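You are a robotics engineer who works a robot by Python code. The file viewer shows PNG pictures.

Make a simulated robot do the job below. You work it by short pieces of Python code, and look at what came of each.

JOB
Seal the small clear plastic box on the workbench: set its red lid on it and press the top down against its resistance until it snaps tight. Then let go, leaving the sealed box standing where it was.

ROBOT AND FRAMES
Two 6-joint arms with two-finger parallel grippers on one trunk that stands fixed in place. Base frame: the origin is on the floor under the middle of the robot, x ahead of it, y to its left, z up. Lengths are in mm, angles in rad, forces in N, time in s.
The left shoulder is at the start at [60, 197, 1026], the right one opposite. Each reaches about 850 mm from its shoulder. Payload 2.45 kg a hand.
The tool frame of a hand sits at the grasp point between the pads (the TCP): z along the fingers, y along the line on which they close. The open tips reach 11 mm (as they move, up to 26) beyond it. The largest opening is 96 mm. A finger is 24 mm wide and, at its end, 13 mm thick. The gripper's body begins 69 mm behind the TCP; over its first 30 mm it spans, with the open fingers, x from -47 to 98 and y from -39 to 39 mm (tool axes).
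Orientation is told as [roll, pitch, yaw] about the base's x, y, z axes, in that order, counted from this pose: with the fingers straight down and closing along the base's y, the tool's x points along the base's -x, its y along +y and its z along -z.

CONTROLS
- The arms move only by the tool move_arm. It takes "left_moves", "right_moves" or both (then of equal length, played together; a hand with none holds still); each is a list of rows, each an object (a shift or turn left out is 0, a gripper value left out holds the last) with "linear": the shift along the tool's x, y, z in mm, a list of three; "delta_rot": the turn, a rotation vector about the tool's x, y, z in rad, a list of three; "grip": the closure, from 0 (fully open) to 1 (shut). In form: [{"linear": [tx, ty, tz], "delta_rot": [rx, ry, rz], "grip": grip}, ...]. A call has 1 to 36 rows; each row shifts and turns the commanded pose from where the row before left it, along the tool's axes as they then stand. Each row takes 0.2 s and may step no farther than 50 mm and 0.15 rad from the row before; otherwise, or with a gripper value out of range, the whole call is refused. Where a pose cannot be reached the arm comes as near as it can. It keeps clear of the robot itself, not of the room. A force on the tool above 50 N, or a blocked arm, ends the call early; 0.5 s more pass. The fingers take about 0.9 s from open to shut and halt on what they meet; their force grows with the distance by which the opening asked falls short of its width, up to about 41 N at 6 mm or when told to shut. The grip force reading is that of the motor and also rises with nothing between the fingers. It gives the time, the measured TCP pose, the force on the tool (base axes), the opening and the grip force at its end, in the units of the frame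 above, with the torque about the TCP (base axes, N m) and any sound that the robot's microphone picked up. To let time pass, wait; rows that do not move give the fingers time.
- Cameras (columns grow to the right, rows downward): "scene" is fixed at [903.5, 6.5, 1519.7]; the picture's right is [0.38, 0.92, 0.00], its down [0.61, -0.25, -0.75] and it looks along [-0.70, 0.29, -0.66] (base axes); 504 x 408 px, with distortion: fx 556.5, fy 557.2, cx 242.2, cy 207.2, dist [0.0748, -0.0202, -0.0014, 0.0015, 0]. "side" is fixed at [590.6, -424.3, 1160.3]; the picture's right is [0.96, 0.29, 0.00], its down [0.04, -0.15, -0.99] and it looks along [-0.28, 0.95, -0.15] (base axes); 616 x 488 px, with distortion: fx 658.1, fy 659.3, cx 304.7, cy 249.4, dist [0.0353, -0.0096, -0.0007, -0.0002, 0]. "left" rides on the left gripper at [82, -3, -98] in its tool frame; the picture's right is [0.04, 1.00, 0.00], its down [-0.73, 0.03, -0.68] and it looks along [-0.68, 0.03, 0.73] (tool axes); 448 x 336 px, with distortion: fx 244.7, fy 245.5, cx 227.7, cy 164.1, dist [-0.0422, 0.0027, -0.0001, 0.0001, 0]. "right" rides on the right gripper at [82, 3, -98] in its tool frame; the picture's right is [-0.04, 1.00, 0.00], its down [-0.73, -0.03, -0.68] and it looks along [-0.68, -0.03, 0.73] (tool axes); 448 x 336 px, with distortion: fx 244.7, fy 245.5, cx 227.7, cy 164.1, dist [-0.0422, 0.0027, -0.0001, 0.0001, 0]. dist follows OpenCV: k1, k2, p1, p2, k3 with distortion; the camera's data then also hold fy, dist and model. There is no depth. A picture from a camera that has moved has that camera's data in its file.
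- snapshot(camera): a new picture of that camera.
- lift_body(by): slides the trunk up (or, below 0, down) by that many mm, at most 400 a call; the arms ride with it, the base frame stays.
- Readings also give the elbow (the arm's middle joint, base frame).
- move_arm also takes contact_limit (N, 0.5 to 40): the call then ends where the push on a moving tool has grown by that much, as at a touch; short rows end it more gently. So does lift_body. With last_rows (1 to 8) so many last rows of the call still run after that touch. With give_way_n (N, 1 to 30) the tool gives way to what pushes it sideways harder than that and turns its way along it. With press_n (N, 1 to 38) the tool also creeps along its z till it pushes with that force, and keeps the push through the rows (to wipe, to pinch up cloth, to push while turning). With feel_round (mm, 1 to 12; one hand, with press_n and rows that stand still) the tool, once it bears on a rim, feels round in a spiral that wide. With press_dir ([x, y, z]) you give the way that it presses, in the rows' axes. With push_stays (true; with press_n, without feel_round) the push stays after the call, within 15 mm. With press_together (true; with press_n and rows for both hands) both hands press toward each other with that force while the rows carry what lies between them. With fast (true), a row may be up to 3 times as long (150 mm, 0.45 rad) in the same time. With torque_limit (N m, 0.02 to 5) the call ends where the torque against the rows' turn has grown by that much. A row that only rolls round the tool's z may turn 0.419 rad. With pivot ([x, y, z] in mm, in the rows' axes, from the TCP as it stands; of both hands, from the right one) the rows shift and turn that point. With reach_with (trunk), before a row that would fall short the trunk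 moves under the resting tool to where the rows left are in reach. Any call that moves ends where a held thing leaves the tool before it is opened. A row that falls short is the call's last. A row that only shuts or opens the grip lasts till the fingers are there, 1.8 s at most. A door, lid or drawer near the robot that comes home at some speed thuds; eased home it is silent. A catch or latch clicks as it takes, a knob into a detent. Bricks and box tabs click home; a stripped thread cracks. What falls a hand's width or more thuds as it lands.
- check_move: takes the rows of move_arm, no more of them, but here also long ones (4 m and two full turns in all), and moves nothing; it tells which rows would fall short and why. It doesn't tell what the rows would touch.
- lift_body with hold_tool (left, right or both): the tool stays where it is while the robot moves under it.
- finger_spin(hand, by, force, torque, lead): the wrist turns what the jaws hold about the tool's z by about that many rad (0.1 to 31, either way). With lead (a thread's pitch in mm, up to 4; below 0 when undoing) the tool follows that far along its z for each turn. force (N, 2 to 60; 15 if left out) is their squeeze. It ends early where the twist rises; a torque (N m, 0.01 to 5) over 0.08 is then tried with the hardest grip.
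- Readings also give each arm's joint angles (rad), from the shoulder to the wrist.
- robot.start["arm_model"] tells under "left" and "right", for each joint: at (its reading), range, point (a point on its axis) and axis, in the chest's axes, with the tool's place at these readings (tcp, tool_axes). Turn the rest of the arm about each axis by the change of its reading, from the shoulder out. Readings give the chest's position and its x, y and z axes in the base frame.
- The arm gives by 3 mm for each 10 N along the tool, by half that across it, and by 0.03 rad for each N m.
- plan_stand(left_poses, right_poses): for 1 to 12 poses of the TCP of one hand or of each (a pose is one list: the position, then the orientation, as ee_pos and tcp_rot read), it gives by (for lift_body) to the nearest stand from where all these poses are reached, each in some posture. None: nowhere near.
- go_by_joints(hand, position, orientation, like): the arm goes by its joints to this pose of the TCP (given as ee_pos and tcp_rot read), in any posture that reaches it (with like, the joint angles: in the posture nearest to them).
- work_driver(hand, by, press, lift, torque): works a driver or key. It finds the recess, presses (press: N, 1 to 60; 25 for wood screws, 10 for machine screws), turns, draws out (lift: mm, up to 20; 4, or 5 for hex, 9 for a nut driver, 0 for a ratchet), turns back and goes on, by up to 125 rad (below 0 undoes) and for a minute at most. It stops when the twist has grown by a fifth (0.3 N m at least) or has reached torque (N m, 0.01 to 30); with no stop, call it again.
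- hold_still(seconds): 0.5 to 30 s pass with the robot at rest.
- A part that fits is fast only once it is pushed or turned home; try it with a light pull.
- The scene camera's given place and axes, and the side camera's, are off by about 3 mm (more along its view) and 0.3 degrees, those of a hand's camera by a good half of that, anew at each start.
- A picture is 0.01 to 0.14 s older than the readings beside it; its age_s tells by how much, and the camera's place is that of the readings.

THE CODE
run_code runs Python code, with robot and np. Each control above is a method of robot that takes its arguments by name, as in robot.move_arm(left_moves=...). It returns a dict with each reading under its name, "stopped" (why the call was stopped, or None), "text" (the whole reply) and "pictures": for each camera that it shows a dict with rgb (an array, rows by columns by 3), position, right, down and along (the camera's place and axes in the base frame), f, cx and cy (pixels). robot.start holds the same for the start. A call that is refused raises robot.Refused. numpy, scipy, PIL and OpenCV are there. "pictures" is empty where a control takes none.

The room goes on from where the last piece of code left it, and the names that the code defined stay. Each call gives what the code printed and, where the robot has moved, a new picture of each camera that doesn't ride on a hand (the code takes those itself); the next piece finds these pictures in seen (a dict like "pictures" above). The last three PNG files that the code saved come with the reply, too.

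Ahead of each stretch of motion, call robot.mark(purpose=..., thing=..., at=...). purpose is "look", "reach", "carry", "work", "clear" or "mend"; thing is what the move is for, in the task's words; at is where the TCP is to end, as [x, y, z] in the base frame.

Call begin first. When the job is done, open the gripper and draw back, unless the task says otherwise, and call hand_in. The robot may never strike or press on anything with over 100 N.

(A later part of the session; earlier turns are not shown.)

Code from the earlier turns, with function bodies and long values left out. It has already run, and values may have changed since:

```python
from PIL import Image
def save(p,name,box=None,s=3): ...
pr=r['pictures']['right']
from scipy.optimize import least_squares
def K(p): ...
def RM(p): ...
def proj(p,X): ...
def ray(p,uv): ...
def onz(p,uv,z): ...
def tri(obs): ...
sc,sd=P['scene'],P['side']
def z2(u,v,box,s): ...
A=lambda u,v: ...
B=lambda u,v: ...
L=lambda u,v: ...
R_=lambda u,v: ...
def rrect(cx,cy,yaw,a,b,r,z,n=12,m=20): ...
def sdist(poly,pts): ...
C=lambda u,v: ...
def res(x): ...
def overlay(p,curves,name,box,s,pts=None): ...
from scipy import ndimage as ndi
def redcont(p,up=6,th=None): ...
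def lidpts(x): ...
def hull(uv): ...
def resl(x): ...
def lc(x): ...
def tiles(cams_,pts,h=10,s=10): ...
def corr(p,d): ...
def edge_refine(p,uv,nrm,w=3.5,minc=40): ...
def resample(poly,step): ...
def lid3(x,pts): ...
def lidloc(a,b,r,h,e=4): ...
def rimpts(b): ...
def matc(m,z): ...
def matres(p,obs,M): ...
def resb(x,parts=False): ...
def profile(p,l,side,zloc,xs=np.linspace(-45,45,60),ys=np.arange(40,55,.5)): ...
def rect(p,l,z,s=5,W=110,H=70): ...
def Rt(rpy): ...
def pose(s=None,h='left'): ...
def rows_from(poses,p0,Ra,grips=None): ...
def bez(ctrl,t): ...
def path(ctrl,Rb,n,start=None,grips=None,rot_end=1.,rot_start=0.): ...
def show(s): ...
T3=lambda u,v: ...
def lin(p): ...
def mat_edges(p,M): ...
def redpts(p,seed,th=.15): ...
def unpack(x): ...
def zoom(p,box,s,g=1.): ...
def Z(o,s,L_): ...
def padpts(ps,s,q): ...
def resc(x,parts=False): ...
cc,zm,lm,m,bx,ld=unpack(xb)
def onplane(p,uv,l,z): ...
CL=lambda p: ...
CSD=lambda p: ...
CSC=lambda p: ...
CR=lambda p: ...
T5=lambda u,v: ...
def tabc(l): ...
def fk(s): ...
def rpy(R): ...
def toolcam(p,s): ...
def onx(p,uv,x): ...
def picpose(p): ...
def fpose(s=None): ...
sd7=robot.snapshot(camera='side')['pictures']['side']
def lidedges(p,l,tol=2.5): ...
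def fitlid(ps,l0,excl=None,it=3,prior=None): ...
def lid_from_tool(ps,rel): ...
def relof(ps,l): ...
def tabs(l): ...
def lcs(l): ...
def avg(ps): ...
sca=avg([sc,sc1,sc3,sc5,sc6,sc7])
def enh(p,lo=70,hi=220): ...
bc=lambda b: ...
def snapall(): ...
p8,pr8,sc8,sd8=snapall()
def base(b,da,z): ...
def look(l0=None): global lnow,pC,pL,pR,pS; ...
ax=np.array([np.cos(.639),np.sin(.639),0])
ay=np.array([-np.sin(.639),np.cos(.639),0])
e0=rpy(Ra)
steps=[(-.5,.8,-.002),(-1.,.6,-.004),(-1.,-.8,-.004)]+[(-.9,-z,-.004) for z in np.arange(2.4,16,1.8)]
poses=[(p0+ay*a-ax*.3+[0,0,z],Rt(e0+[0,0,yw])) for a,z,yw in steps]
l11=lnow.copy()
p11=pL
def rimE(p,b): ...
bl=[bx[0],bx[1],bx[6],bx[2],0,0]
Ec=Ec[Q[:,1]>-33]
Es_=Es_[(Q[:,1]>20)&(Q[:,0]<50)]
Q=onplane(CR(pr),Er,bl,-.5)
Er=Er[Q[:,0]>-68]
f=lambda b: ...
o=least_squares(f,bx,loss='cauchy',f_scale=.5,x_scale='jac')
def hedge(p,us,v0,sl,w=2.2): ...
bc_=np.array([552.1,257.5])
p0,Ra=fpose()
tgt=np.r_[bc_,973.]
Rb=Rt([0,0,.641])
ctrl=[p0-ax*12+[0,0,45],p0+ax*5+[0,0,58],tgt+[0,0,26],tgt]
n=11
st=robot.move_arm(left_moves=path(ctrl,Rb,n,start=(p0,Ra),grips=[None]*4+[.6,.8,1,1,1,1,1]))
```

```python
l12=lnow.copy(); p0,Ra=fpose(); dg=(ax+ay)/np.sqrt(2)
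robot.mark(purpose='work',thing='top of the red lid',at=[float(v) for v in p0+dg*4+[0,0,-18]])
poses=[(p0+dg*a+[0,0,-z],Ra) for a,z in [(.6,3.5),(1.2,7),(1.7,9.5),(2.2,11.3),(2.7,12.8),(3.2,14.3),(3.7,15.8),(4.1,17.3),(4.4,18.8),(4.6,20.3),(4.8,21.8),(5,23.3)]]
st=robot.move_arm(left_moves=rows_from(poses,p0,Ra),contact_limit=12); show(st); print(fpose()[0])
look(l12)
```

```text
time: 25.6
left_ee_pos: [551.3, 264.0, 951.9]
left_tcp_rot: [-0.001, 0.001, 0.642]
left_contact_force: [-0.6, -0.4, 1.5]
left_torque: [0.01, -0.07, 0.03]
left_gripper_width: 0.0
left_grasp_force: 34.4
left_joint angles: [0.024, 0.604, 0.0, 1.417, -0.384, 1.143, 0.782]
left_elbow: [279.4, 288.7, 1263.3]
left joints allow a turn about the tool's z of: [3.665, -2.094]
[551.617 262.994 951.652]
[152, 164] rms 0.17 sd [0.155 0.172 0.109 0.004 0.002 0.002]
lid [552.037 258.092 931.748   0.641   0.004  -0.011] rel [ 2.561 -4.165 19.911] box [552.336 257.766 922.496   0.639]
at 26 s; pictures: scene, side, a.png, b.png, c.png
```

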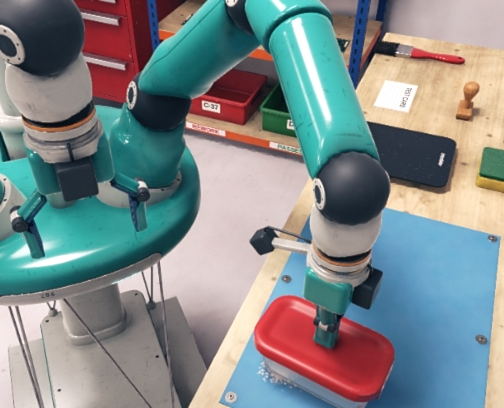

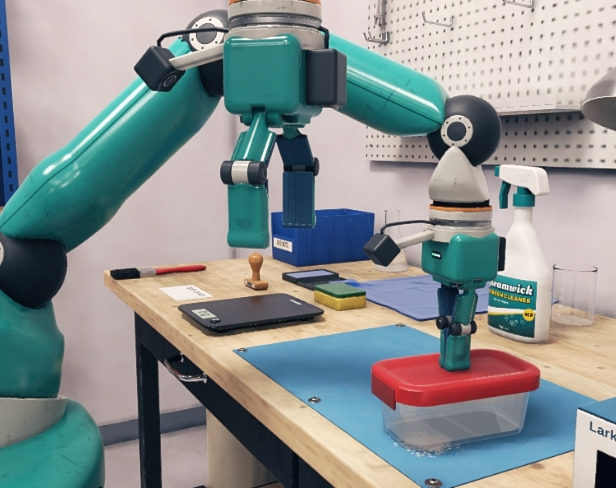

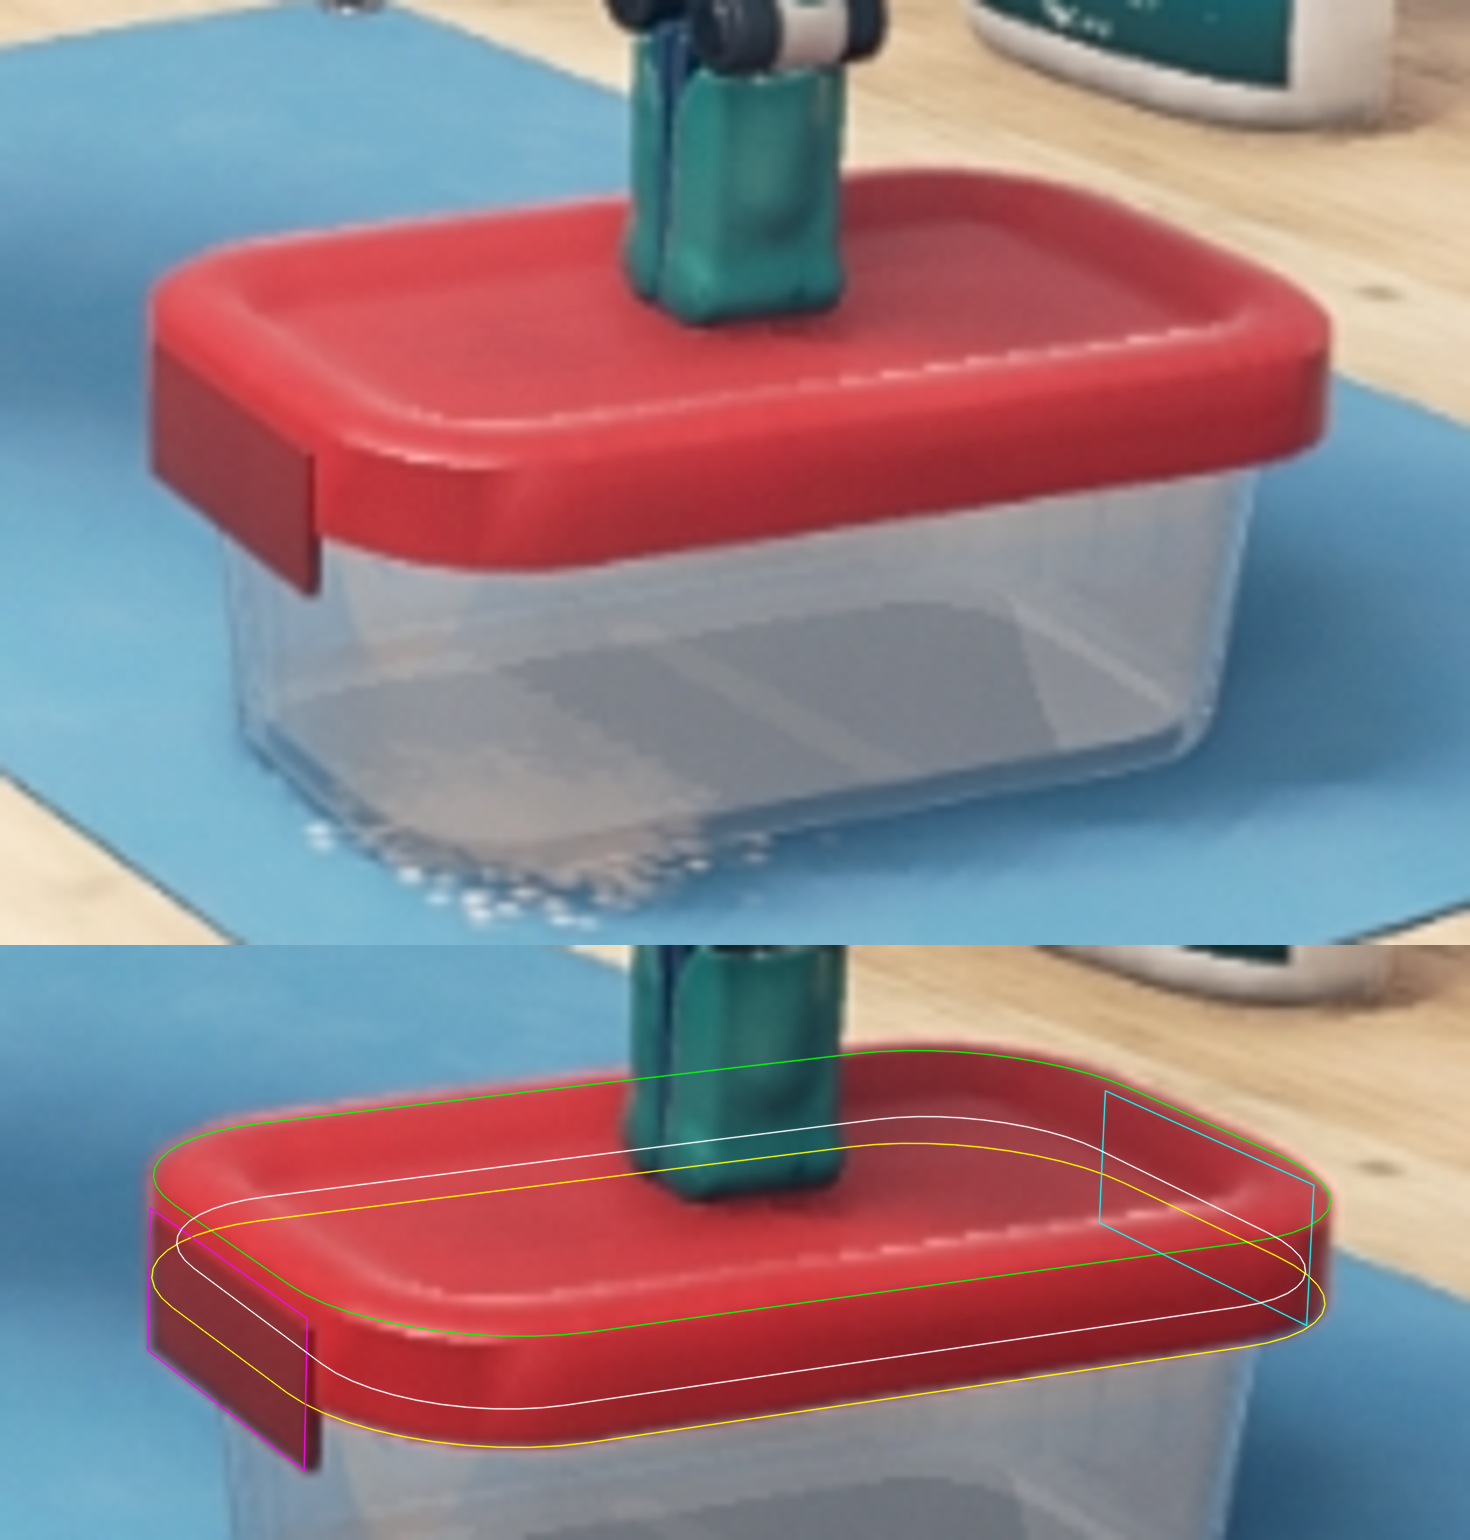

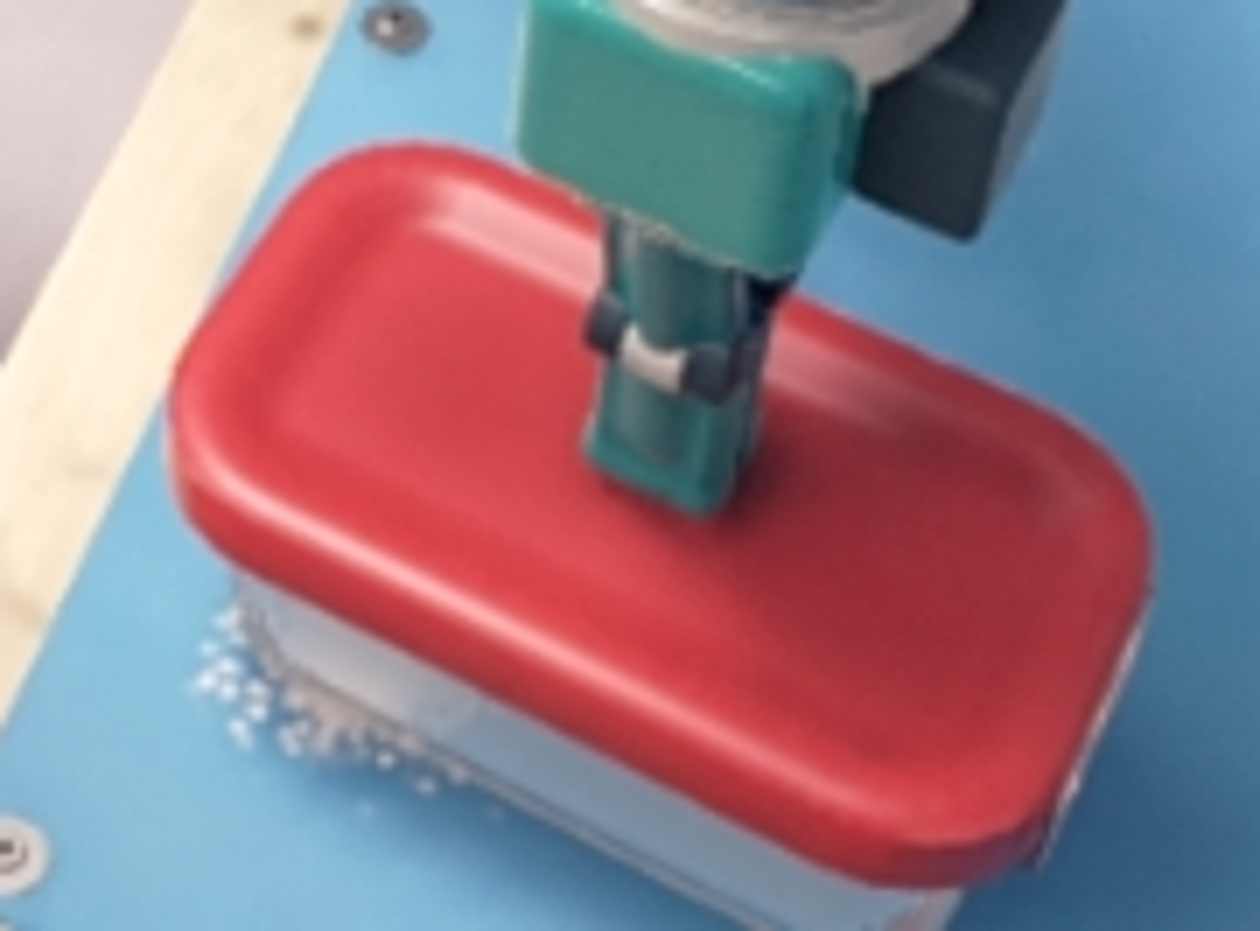

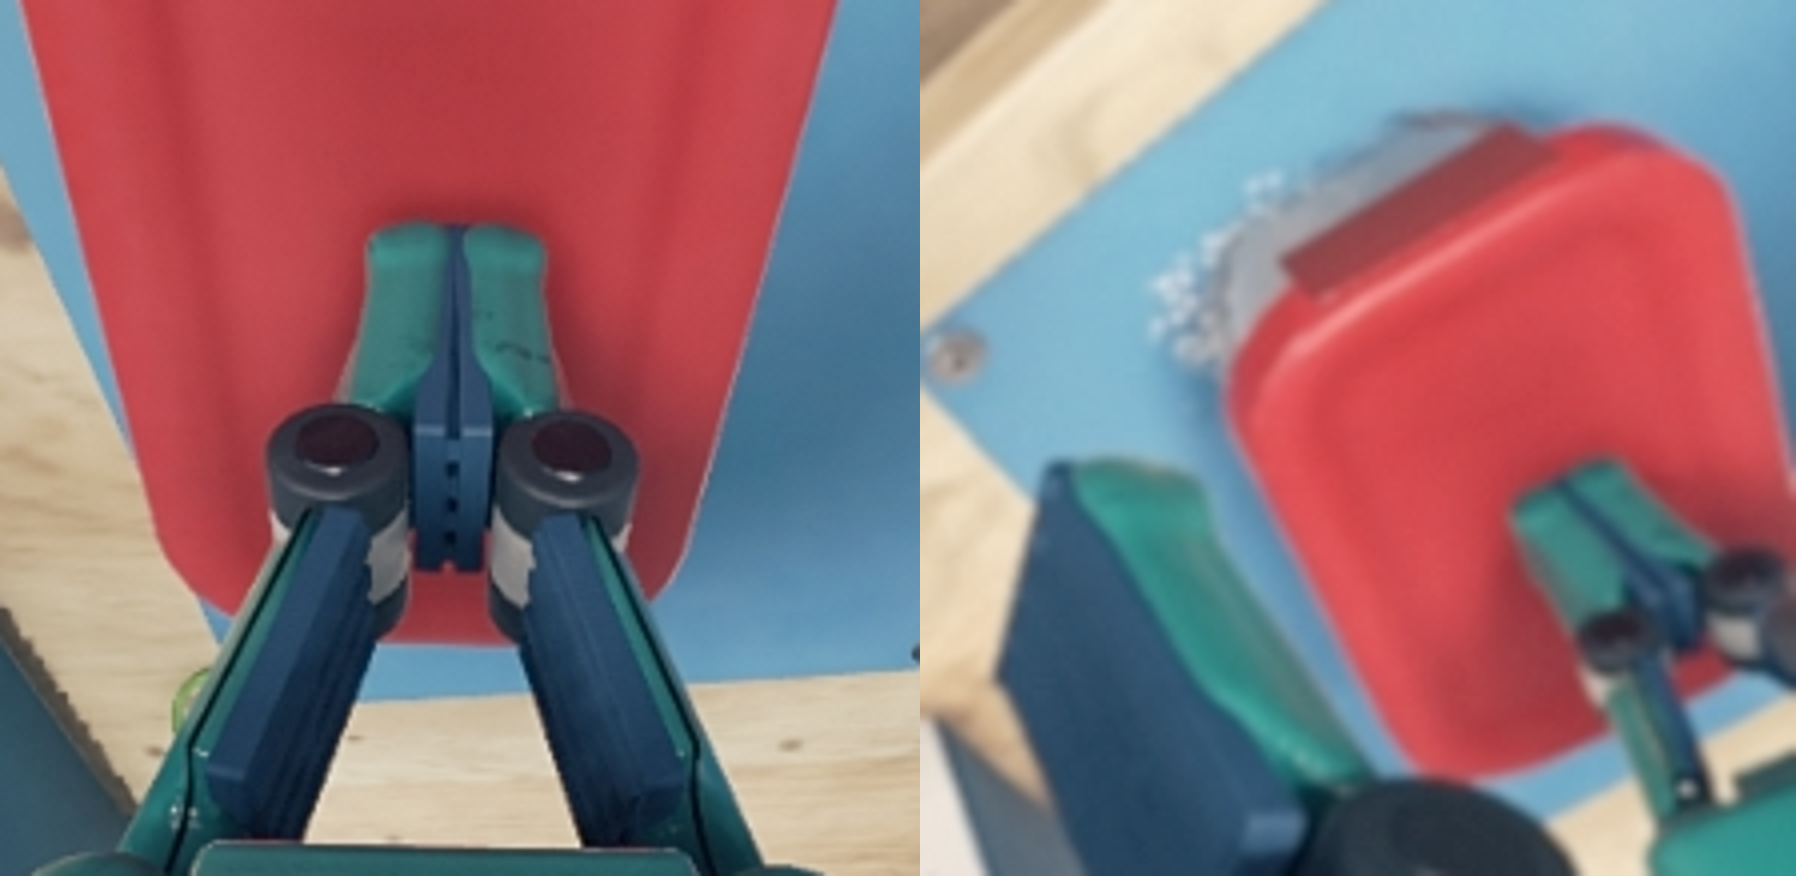

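```python
l13=lnow.copy(); sd13,sc13=pS,pC; p0,Ra=fpose()
robot.mark(purpose='work',thing='top of the red lid',at=[float(v) for v in p0+[0,0,-5]])
st=robot.move_arm(left_moves=[{'linear':[0,0,1.3]} for _ in range(12)],contact_limit=33); show(st); print(fpose()[0])
look(l13)
```

```text
time: 28.3
left_ee_pos: [551.6, 263.7, 950.0]
left_tcp_rot: [-0.006, -0.004, 0.645]
left_contact_force: [-1.6, 0.5, 28.1]
left_torque: [-0.09, 0.11, -0.05]
left_gripper_width: 0.0
left_grasp_force: 35.5
left_joint angles: [0.028, 0.607, 0.0, 1.421, -0.386, 1.126, 0.784]
left_elbow: [278.9, 289.5, 1262.7]
left joints allow a turn about the tool's z of: [3.665, -2.094]
heard: snap
[550.69  263.246 950.041]
[149, 164] rms 0.15 sd [0.158 0.176 0.111 0.004 0.002 0.002]
lid [552.235 257.824 930.432   0.643   0.005  -0.011] rel [ 2.125 -5.131 19.633] box [552.336 257.766 922.496   0.639]
at 28 s; pictures: scene, side, a.png, b.png, c.png
```

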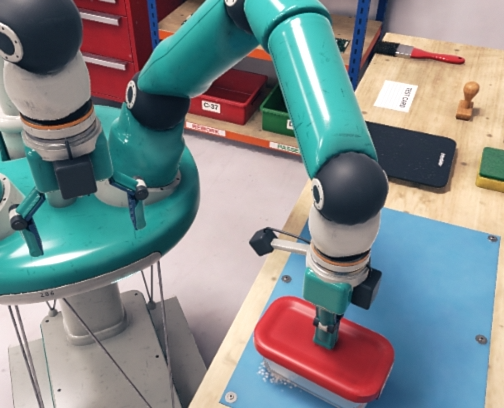

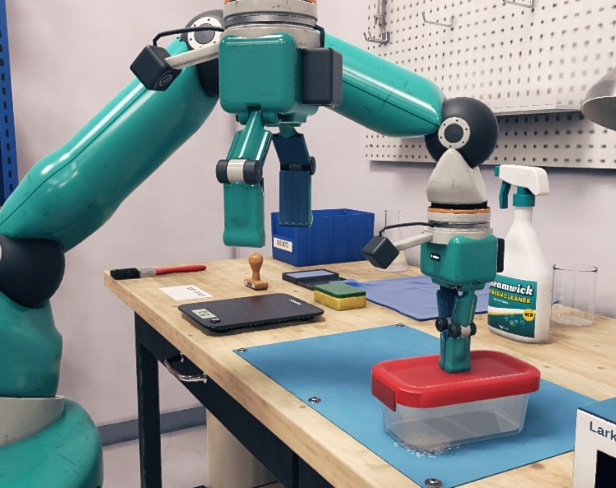

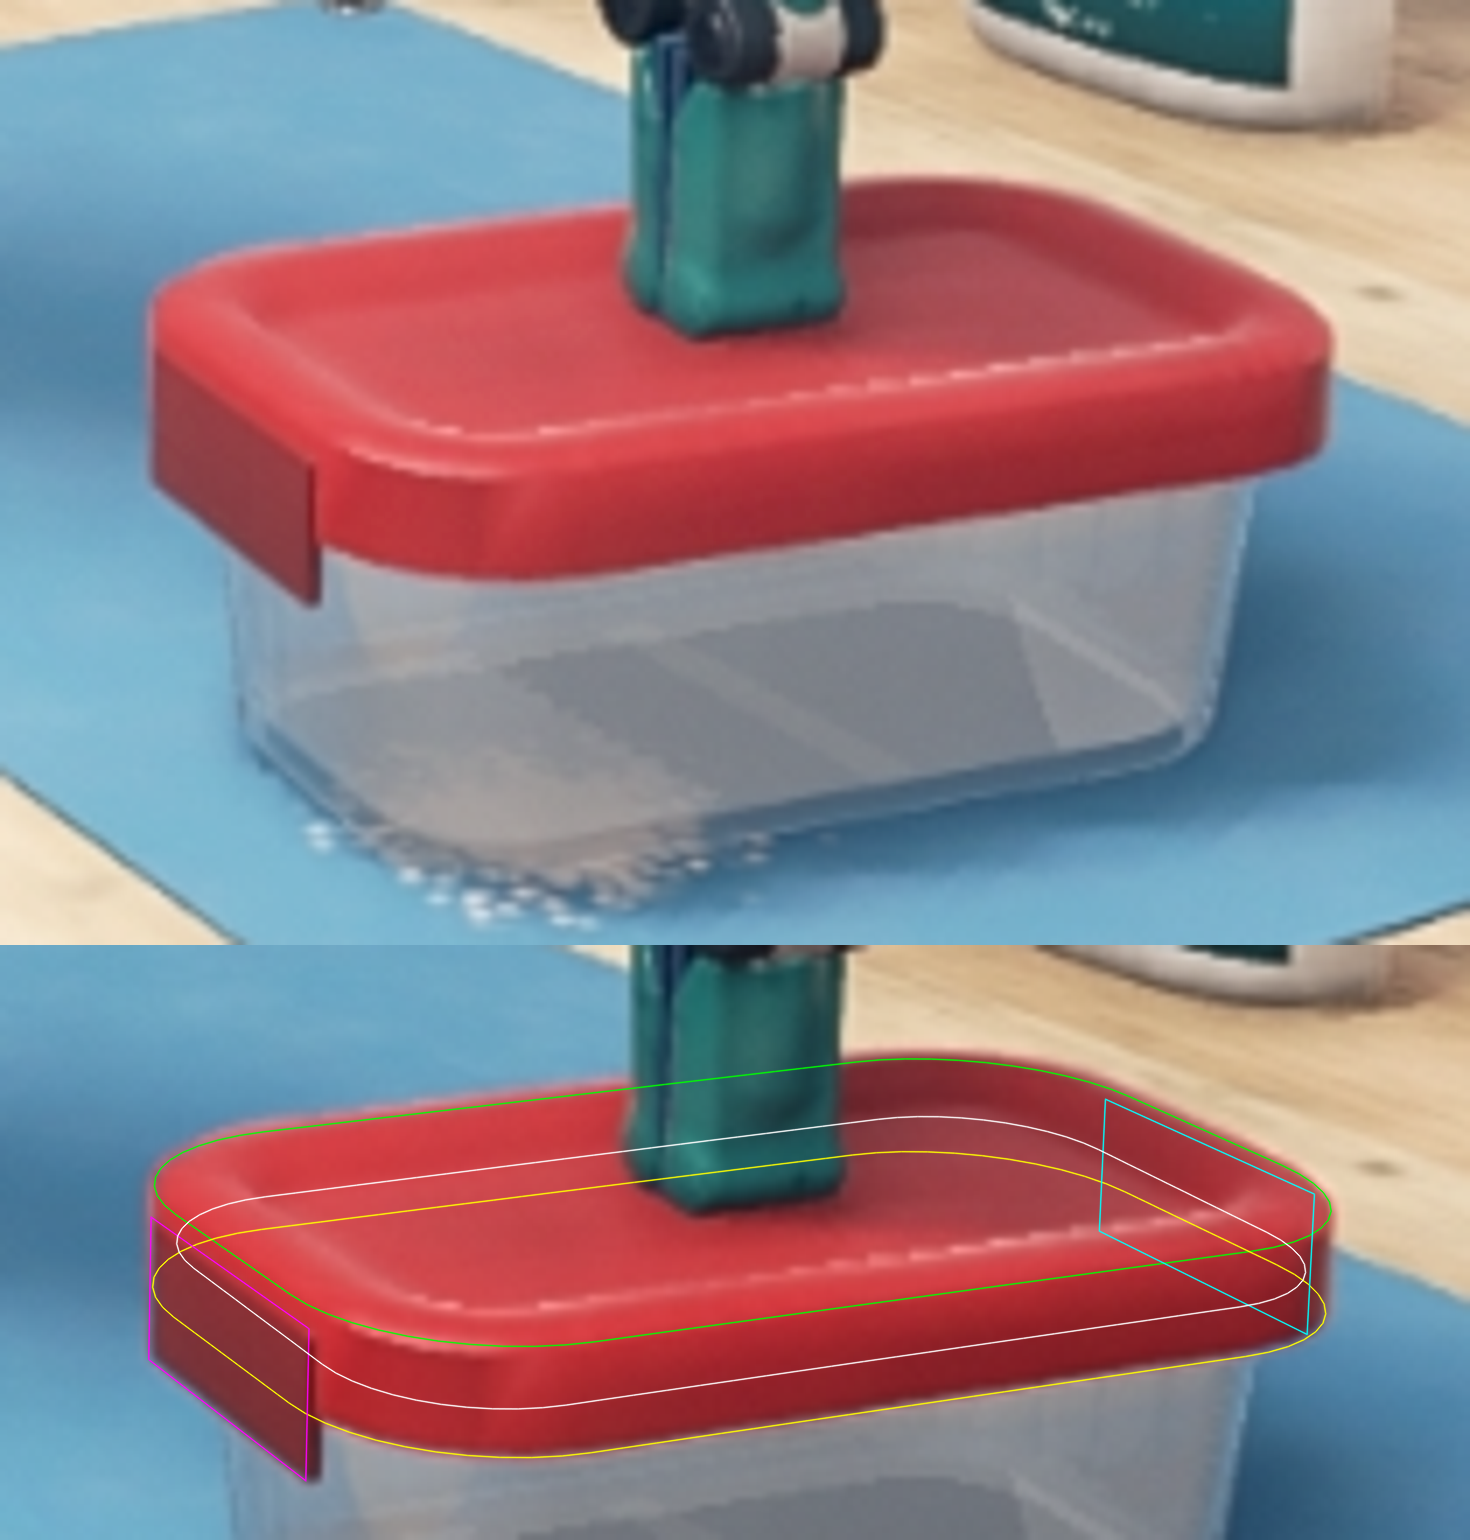

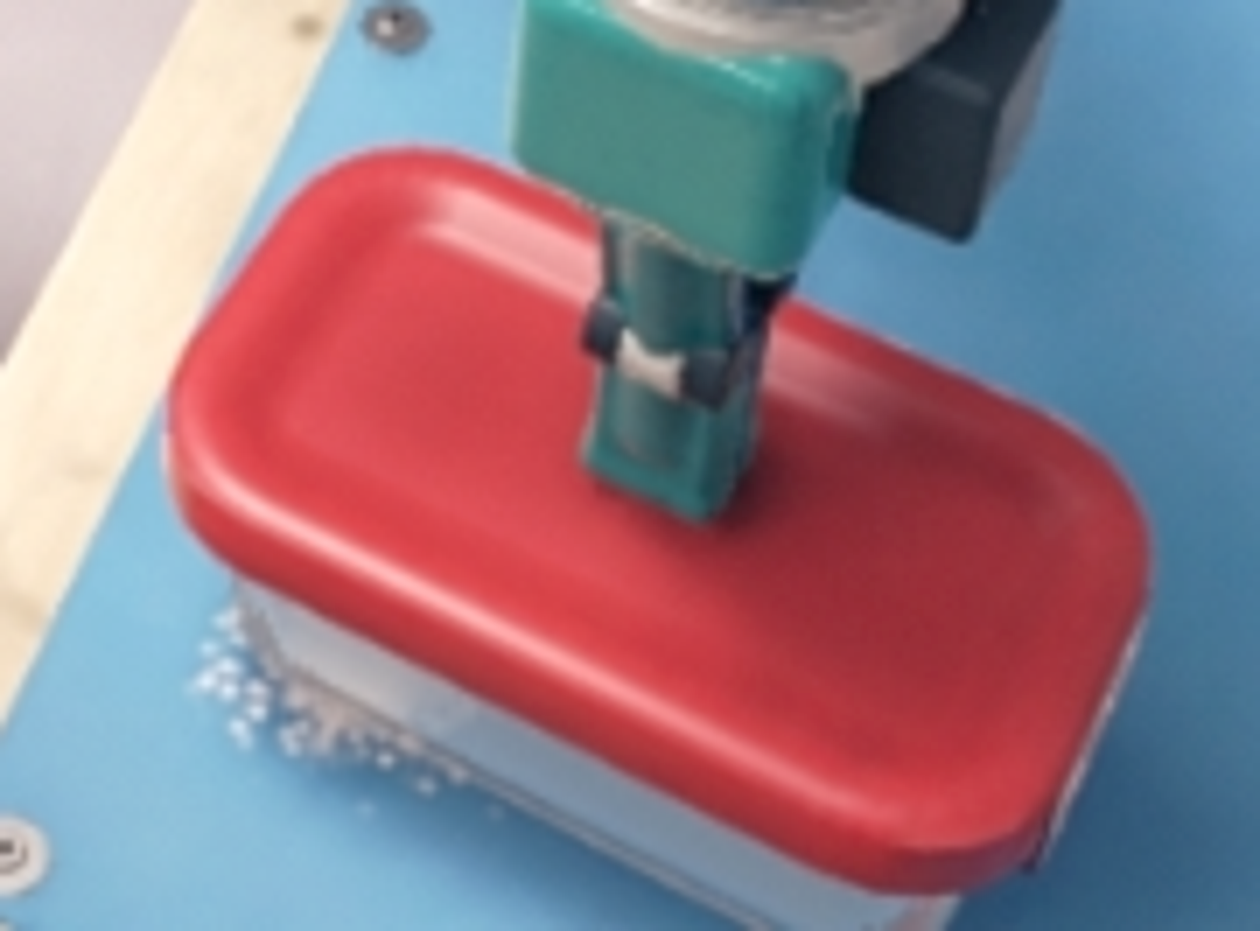

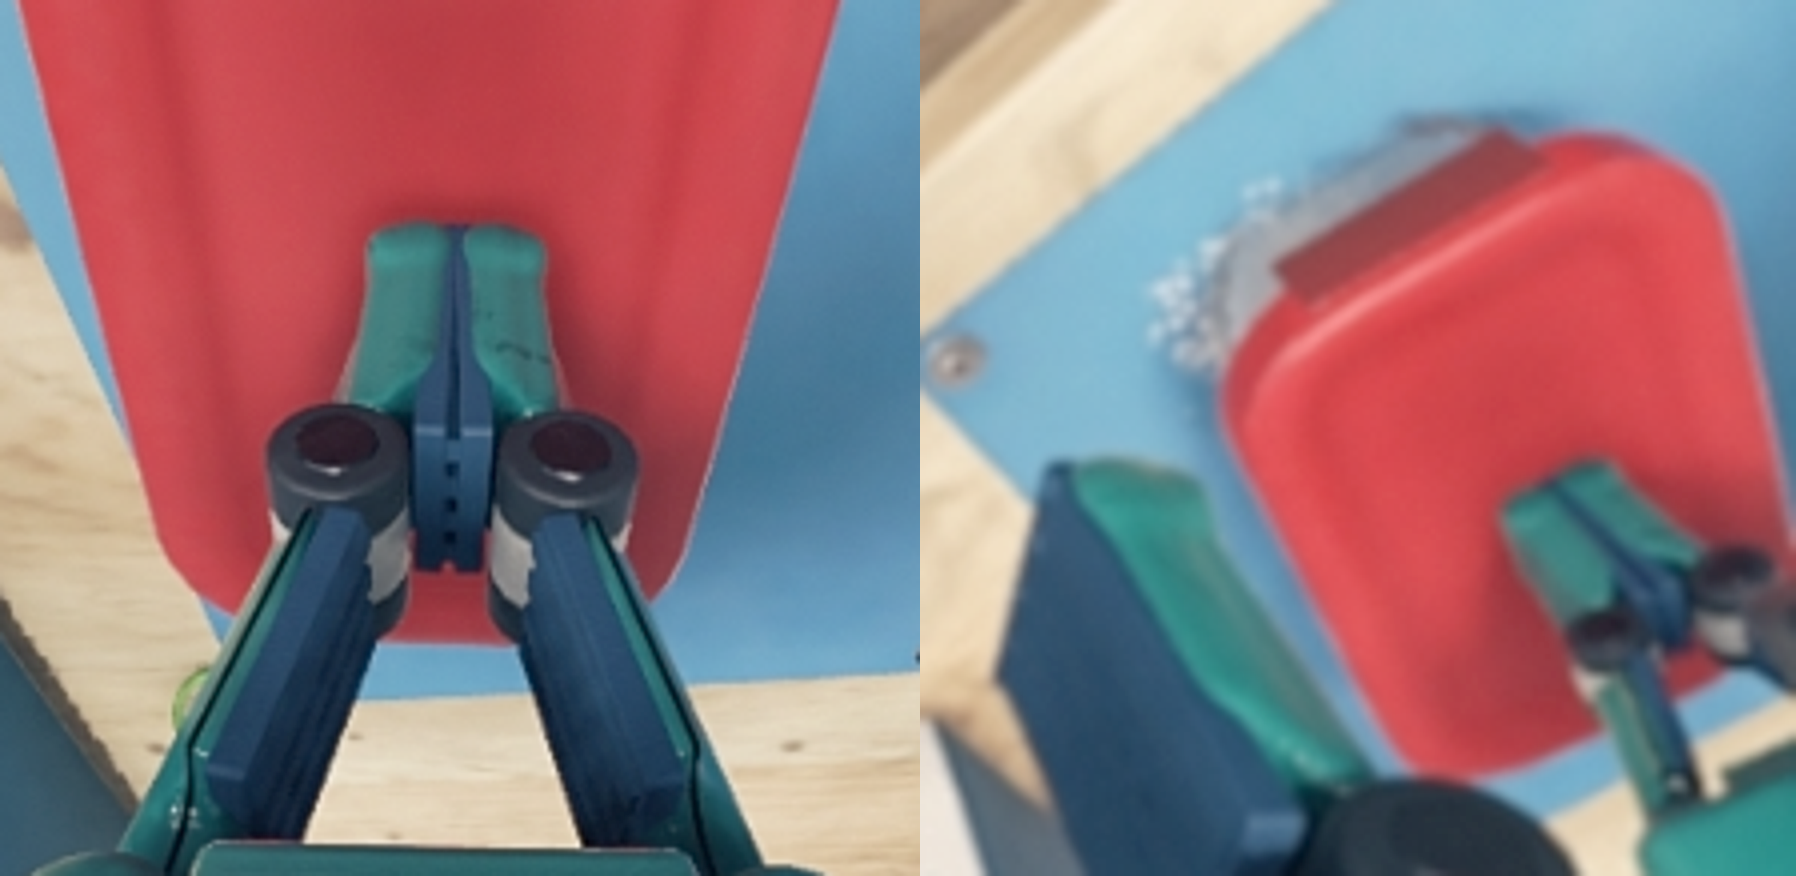

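```python
l14=lnow.copy(); p0,Ra=fpose(); pc=p0+[0,0,-14]; tgt=p0-ax*45+ay*25+[0,0,115]
robot.mark(purpose='clear',thing='sealed box',at=[float(v) for v in tgt])
st=robot.move_arm(left_moves=path([pc+[0,0,50],pc+[0,0,100],tgt],Ra,10,start=(pc,Ra),grips=[None]*3+[.8,.6,.4,.2,0,0,0])); show(st)
look(l14)
Image.fromarray(np.vstack([np.hstack([sd['rgb'],pS['rgb']]),np.pad(np.hstack([sc['rgb'],pC['rgb']]),((0,0),(0,224),(0,0)))])).save('b.png')
```

```text
time: 30.6
left_ee_pos: [501.0, 257.3, 1065.9]
left_tcp_rot: [-0.004, 0.0, 0.646]
left_contact_force: [0.6, -0.4, 0.8]
left_torque: [0.05, 0.0, 0.0]
left_gripper_width: 95.5
left_grasp_force: 0.0
left_joint angles: [-0.077, 0.379, 0.0, 1.419, -0.354, 1.381, 0.794]
left_elbow: [214.3, 287.4, 1310.2]
left joints allow a turn about the tool's z of: [3.665, -2.094]
[174, 180] rms 0.15 sd [0.138 0.152 0.1   0.003 0.002 0.002]
lid [552.043 257.685 930.624   0.641   0.003  -0.01 ] rel [-39.592 -28.843 134.854] box [552.336 257.766 922.496   0.639]
at 31 s; pictures: scene, side, a.png, c.png, b.png
```

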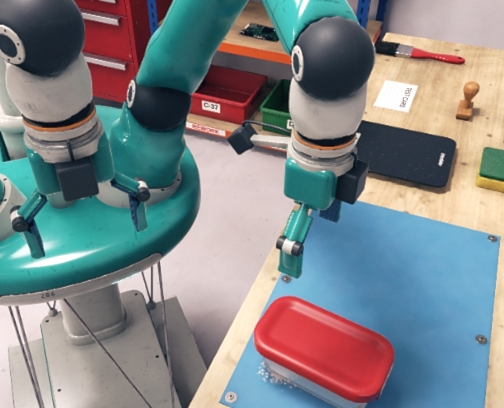

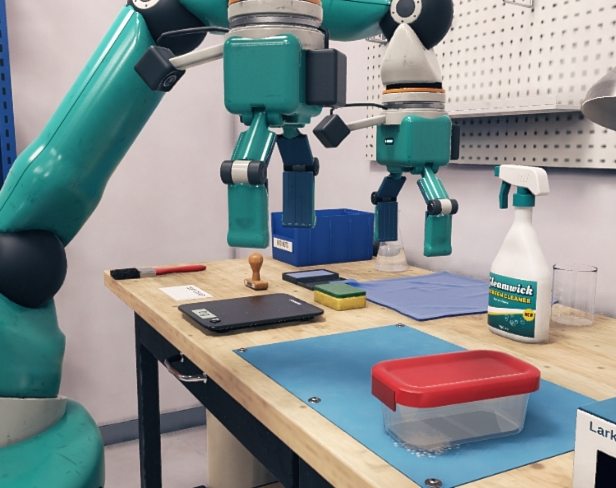

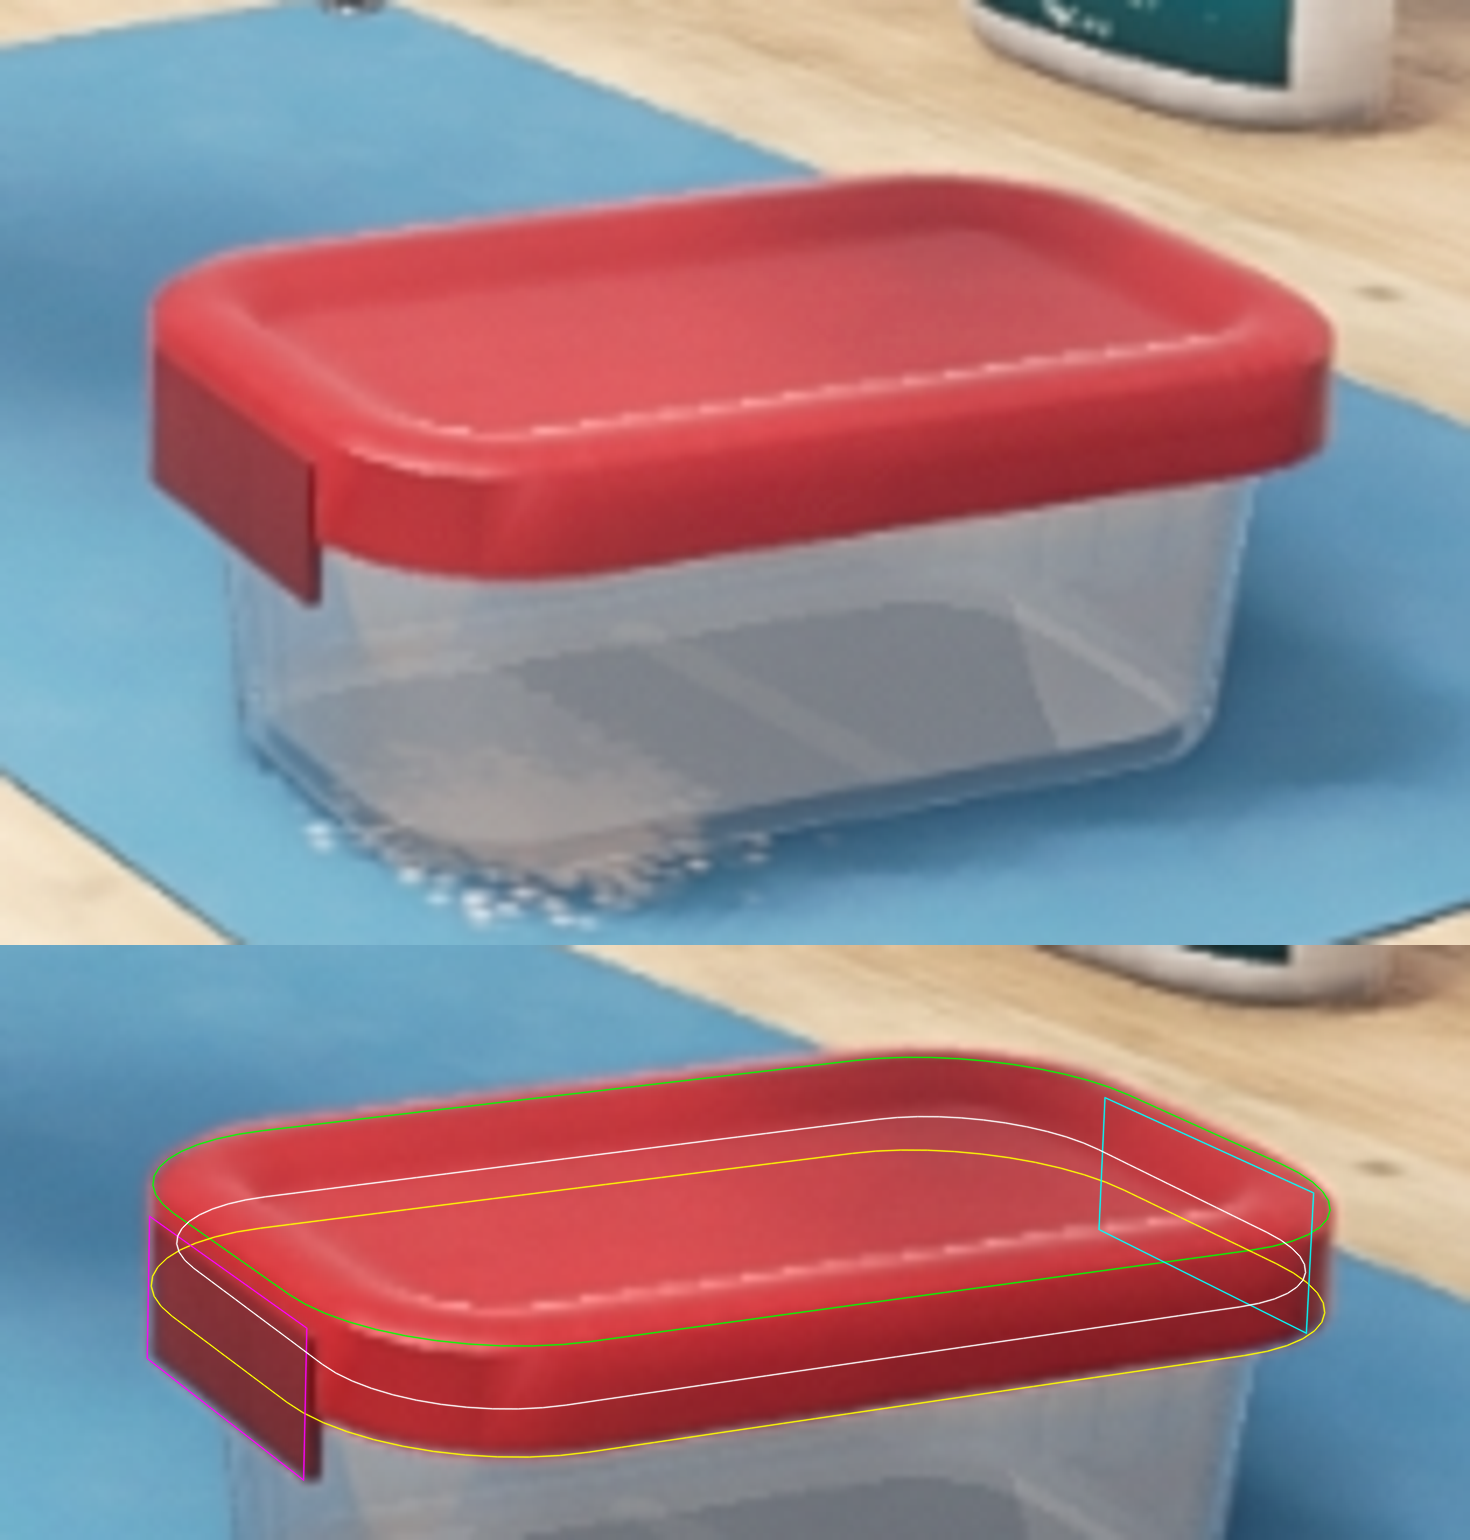

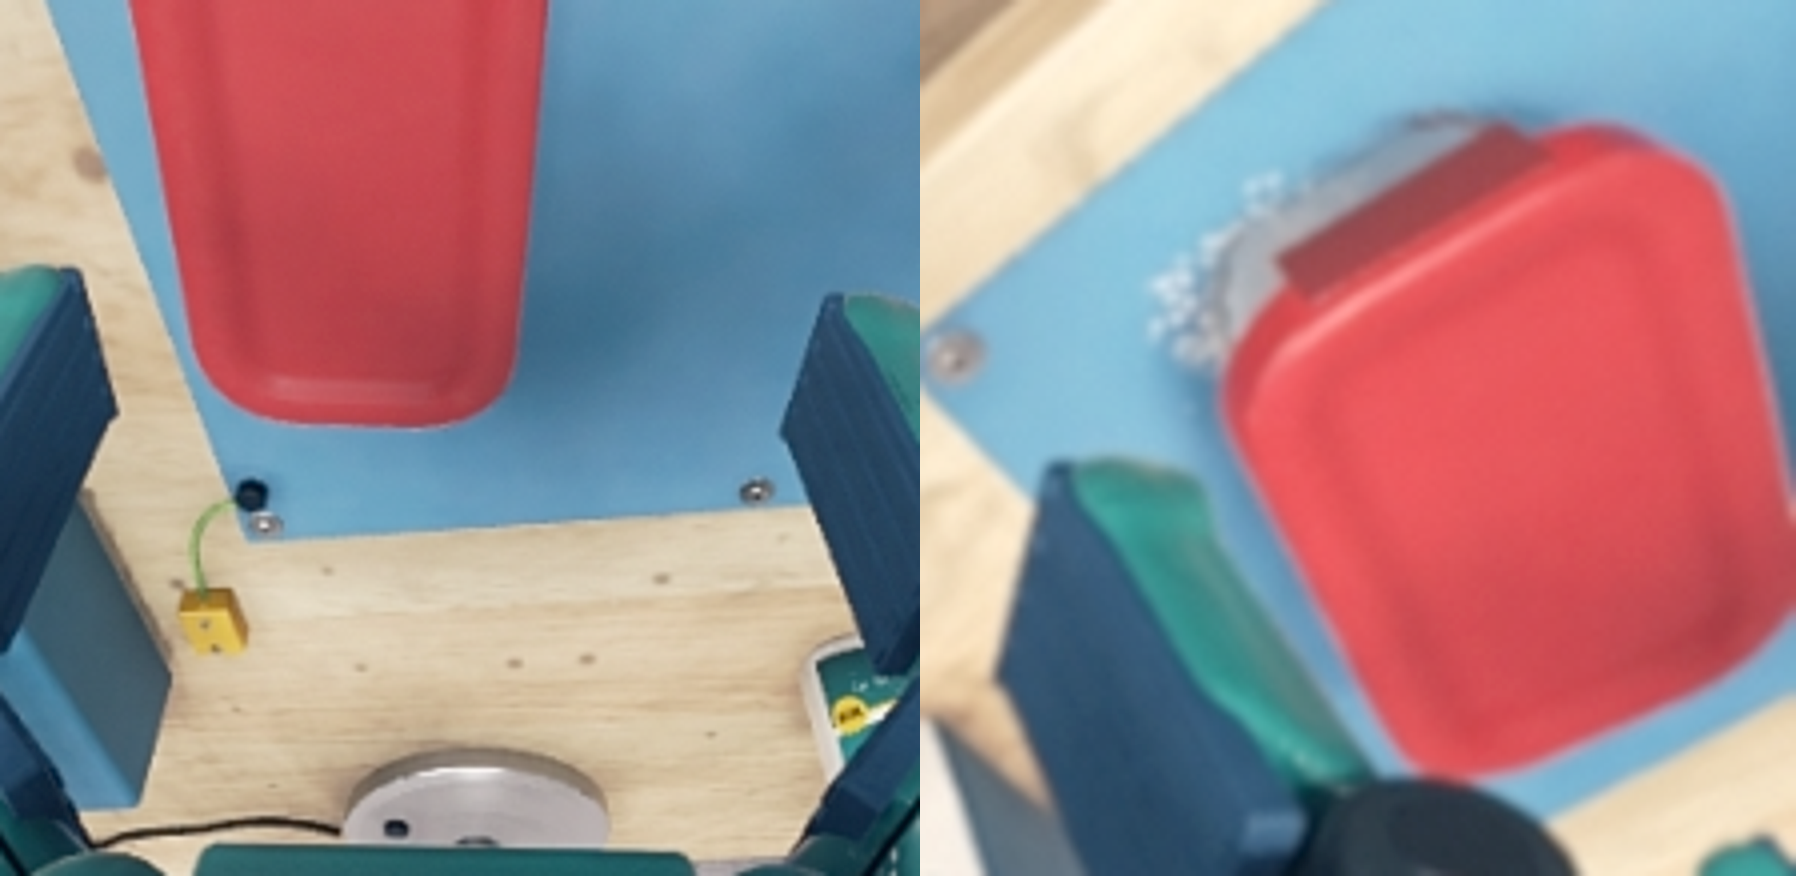

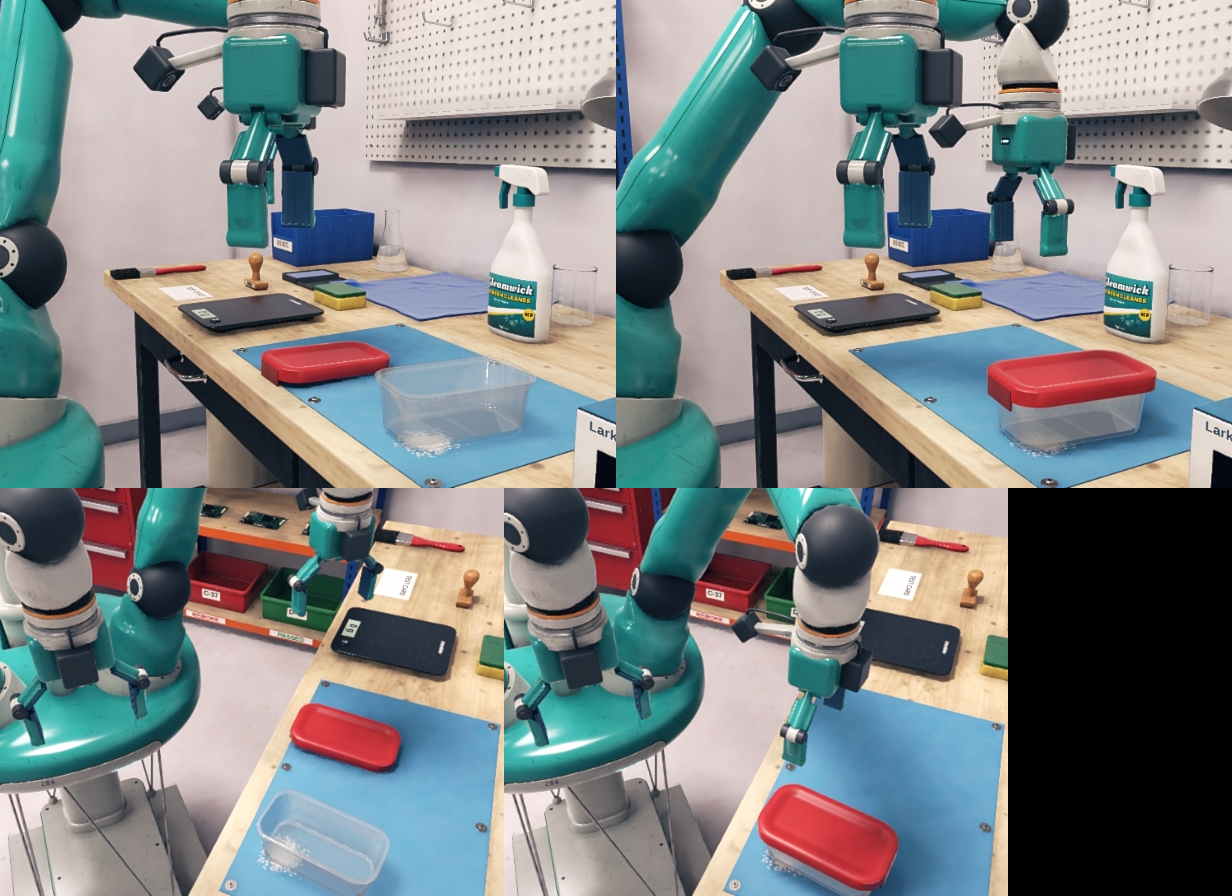

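Request:
hand_in()

```text
Handed in.
```

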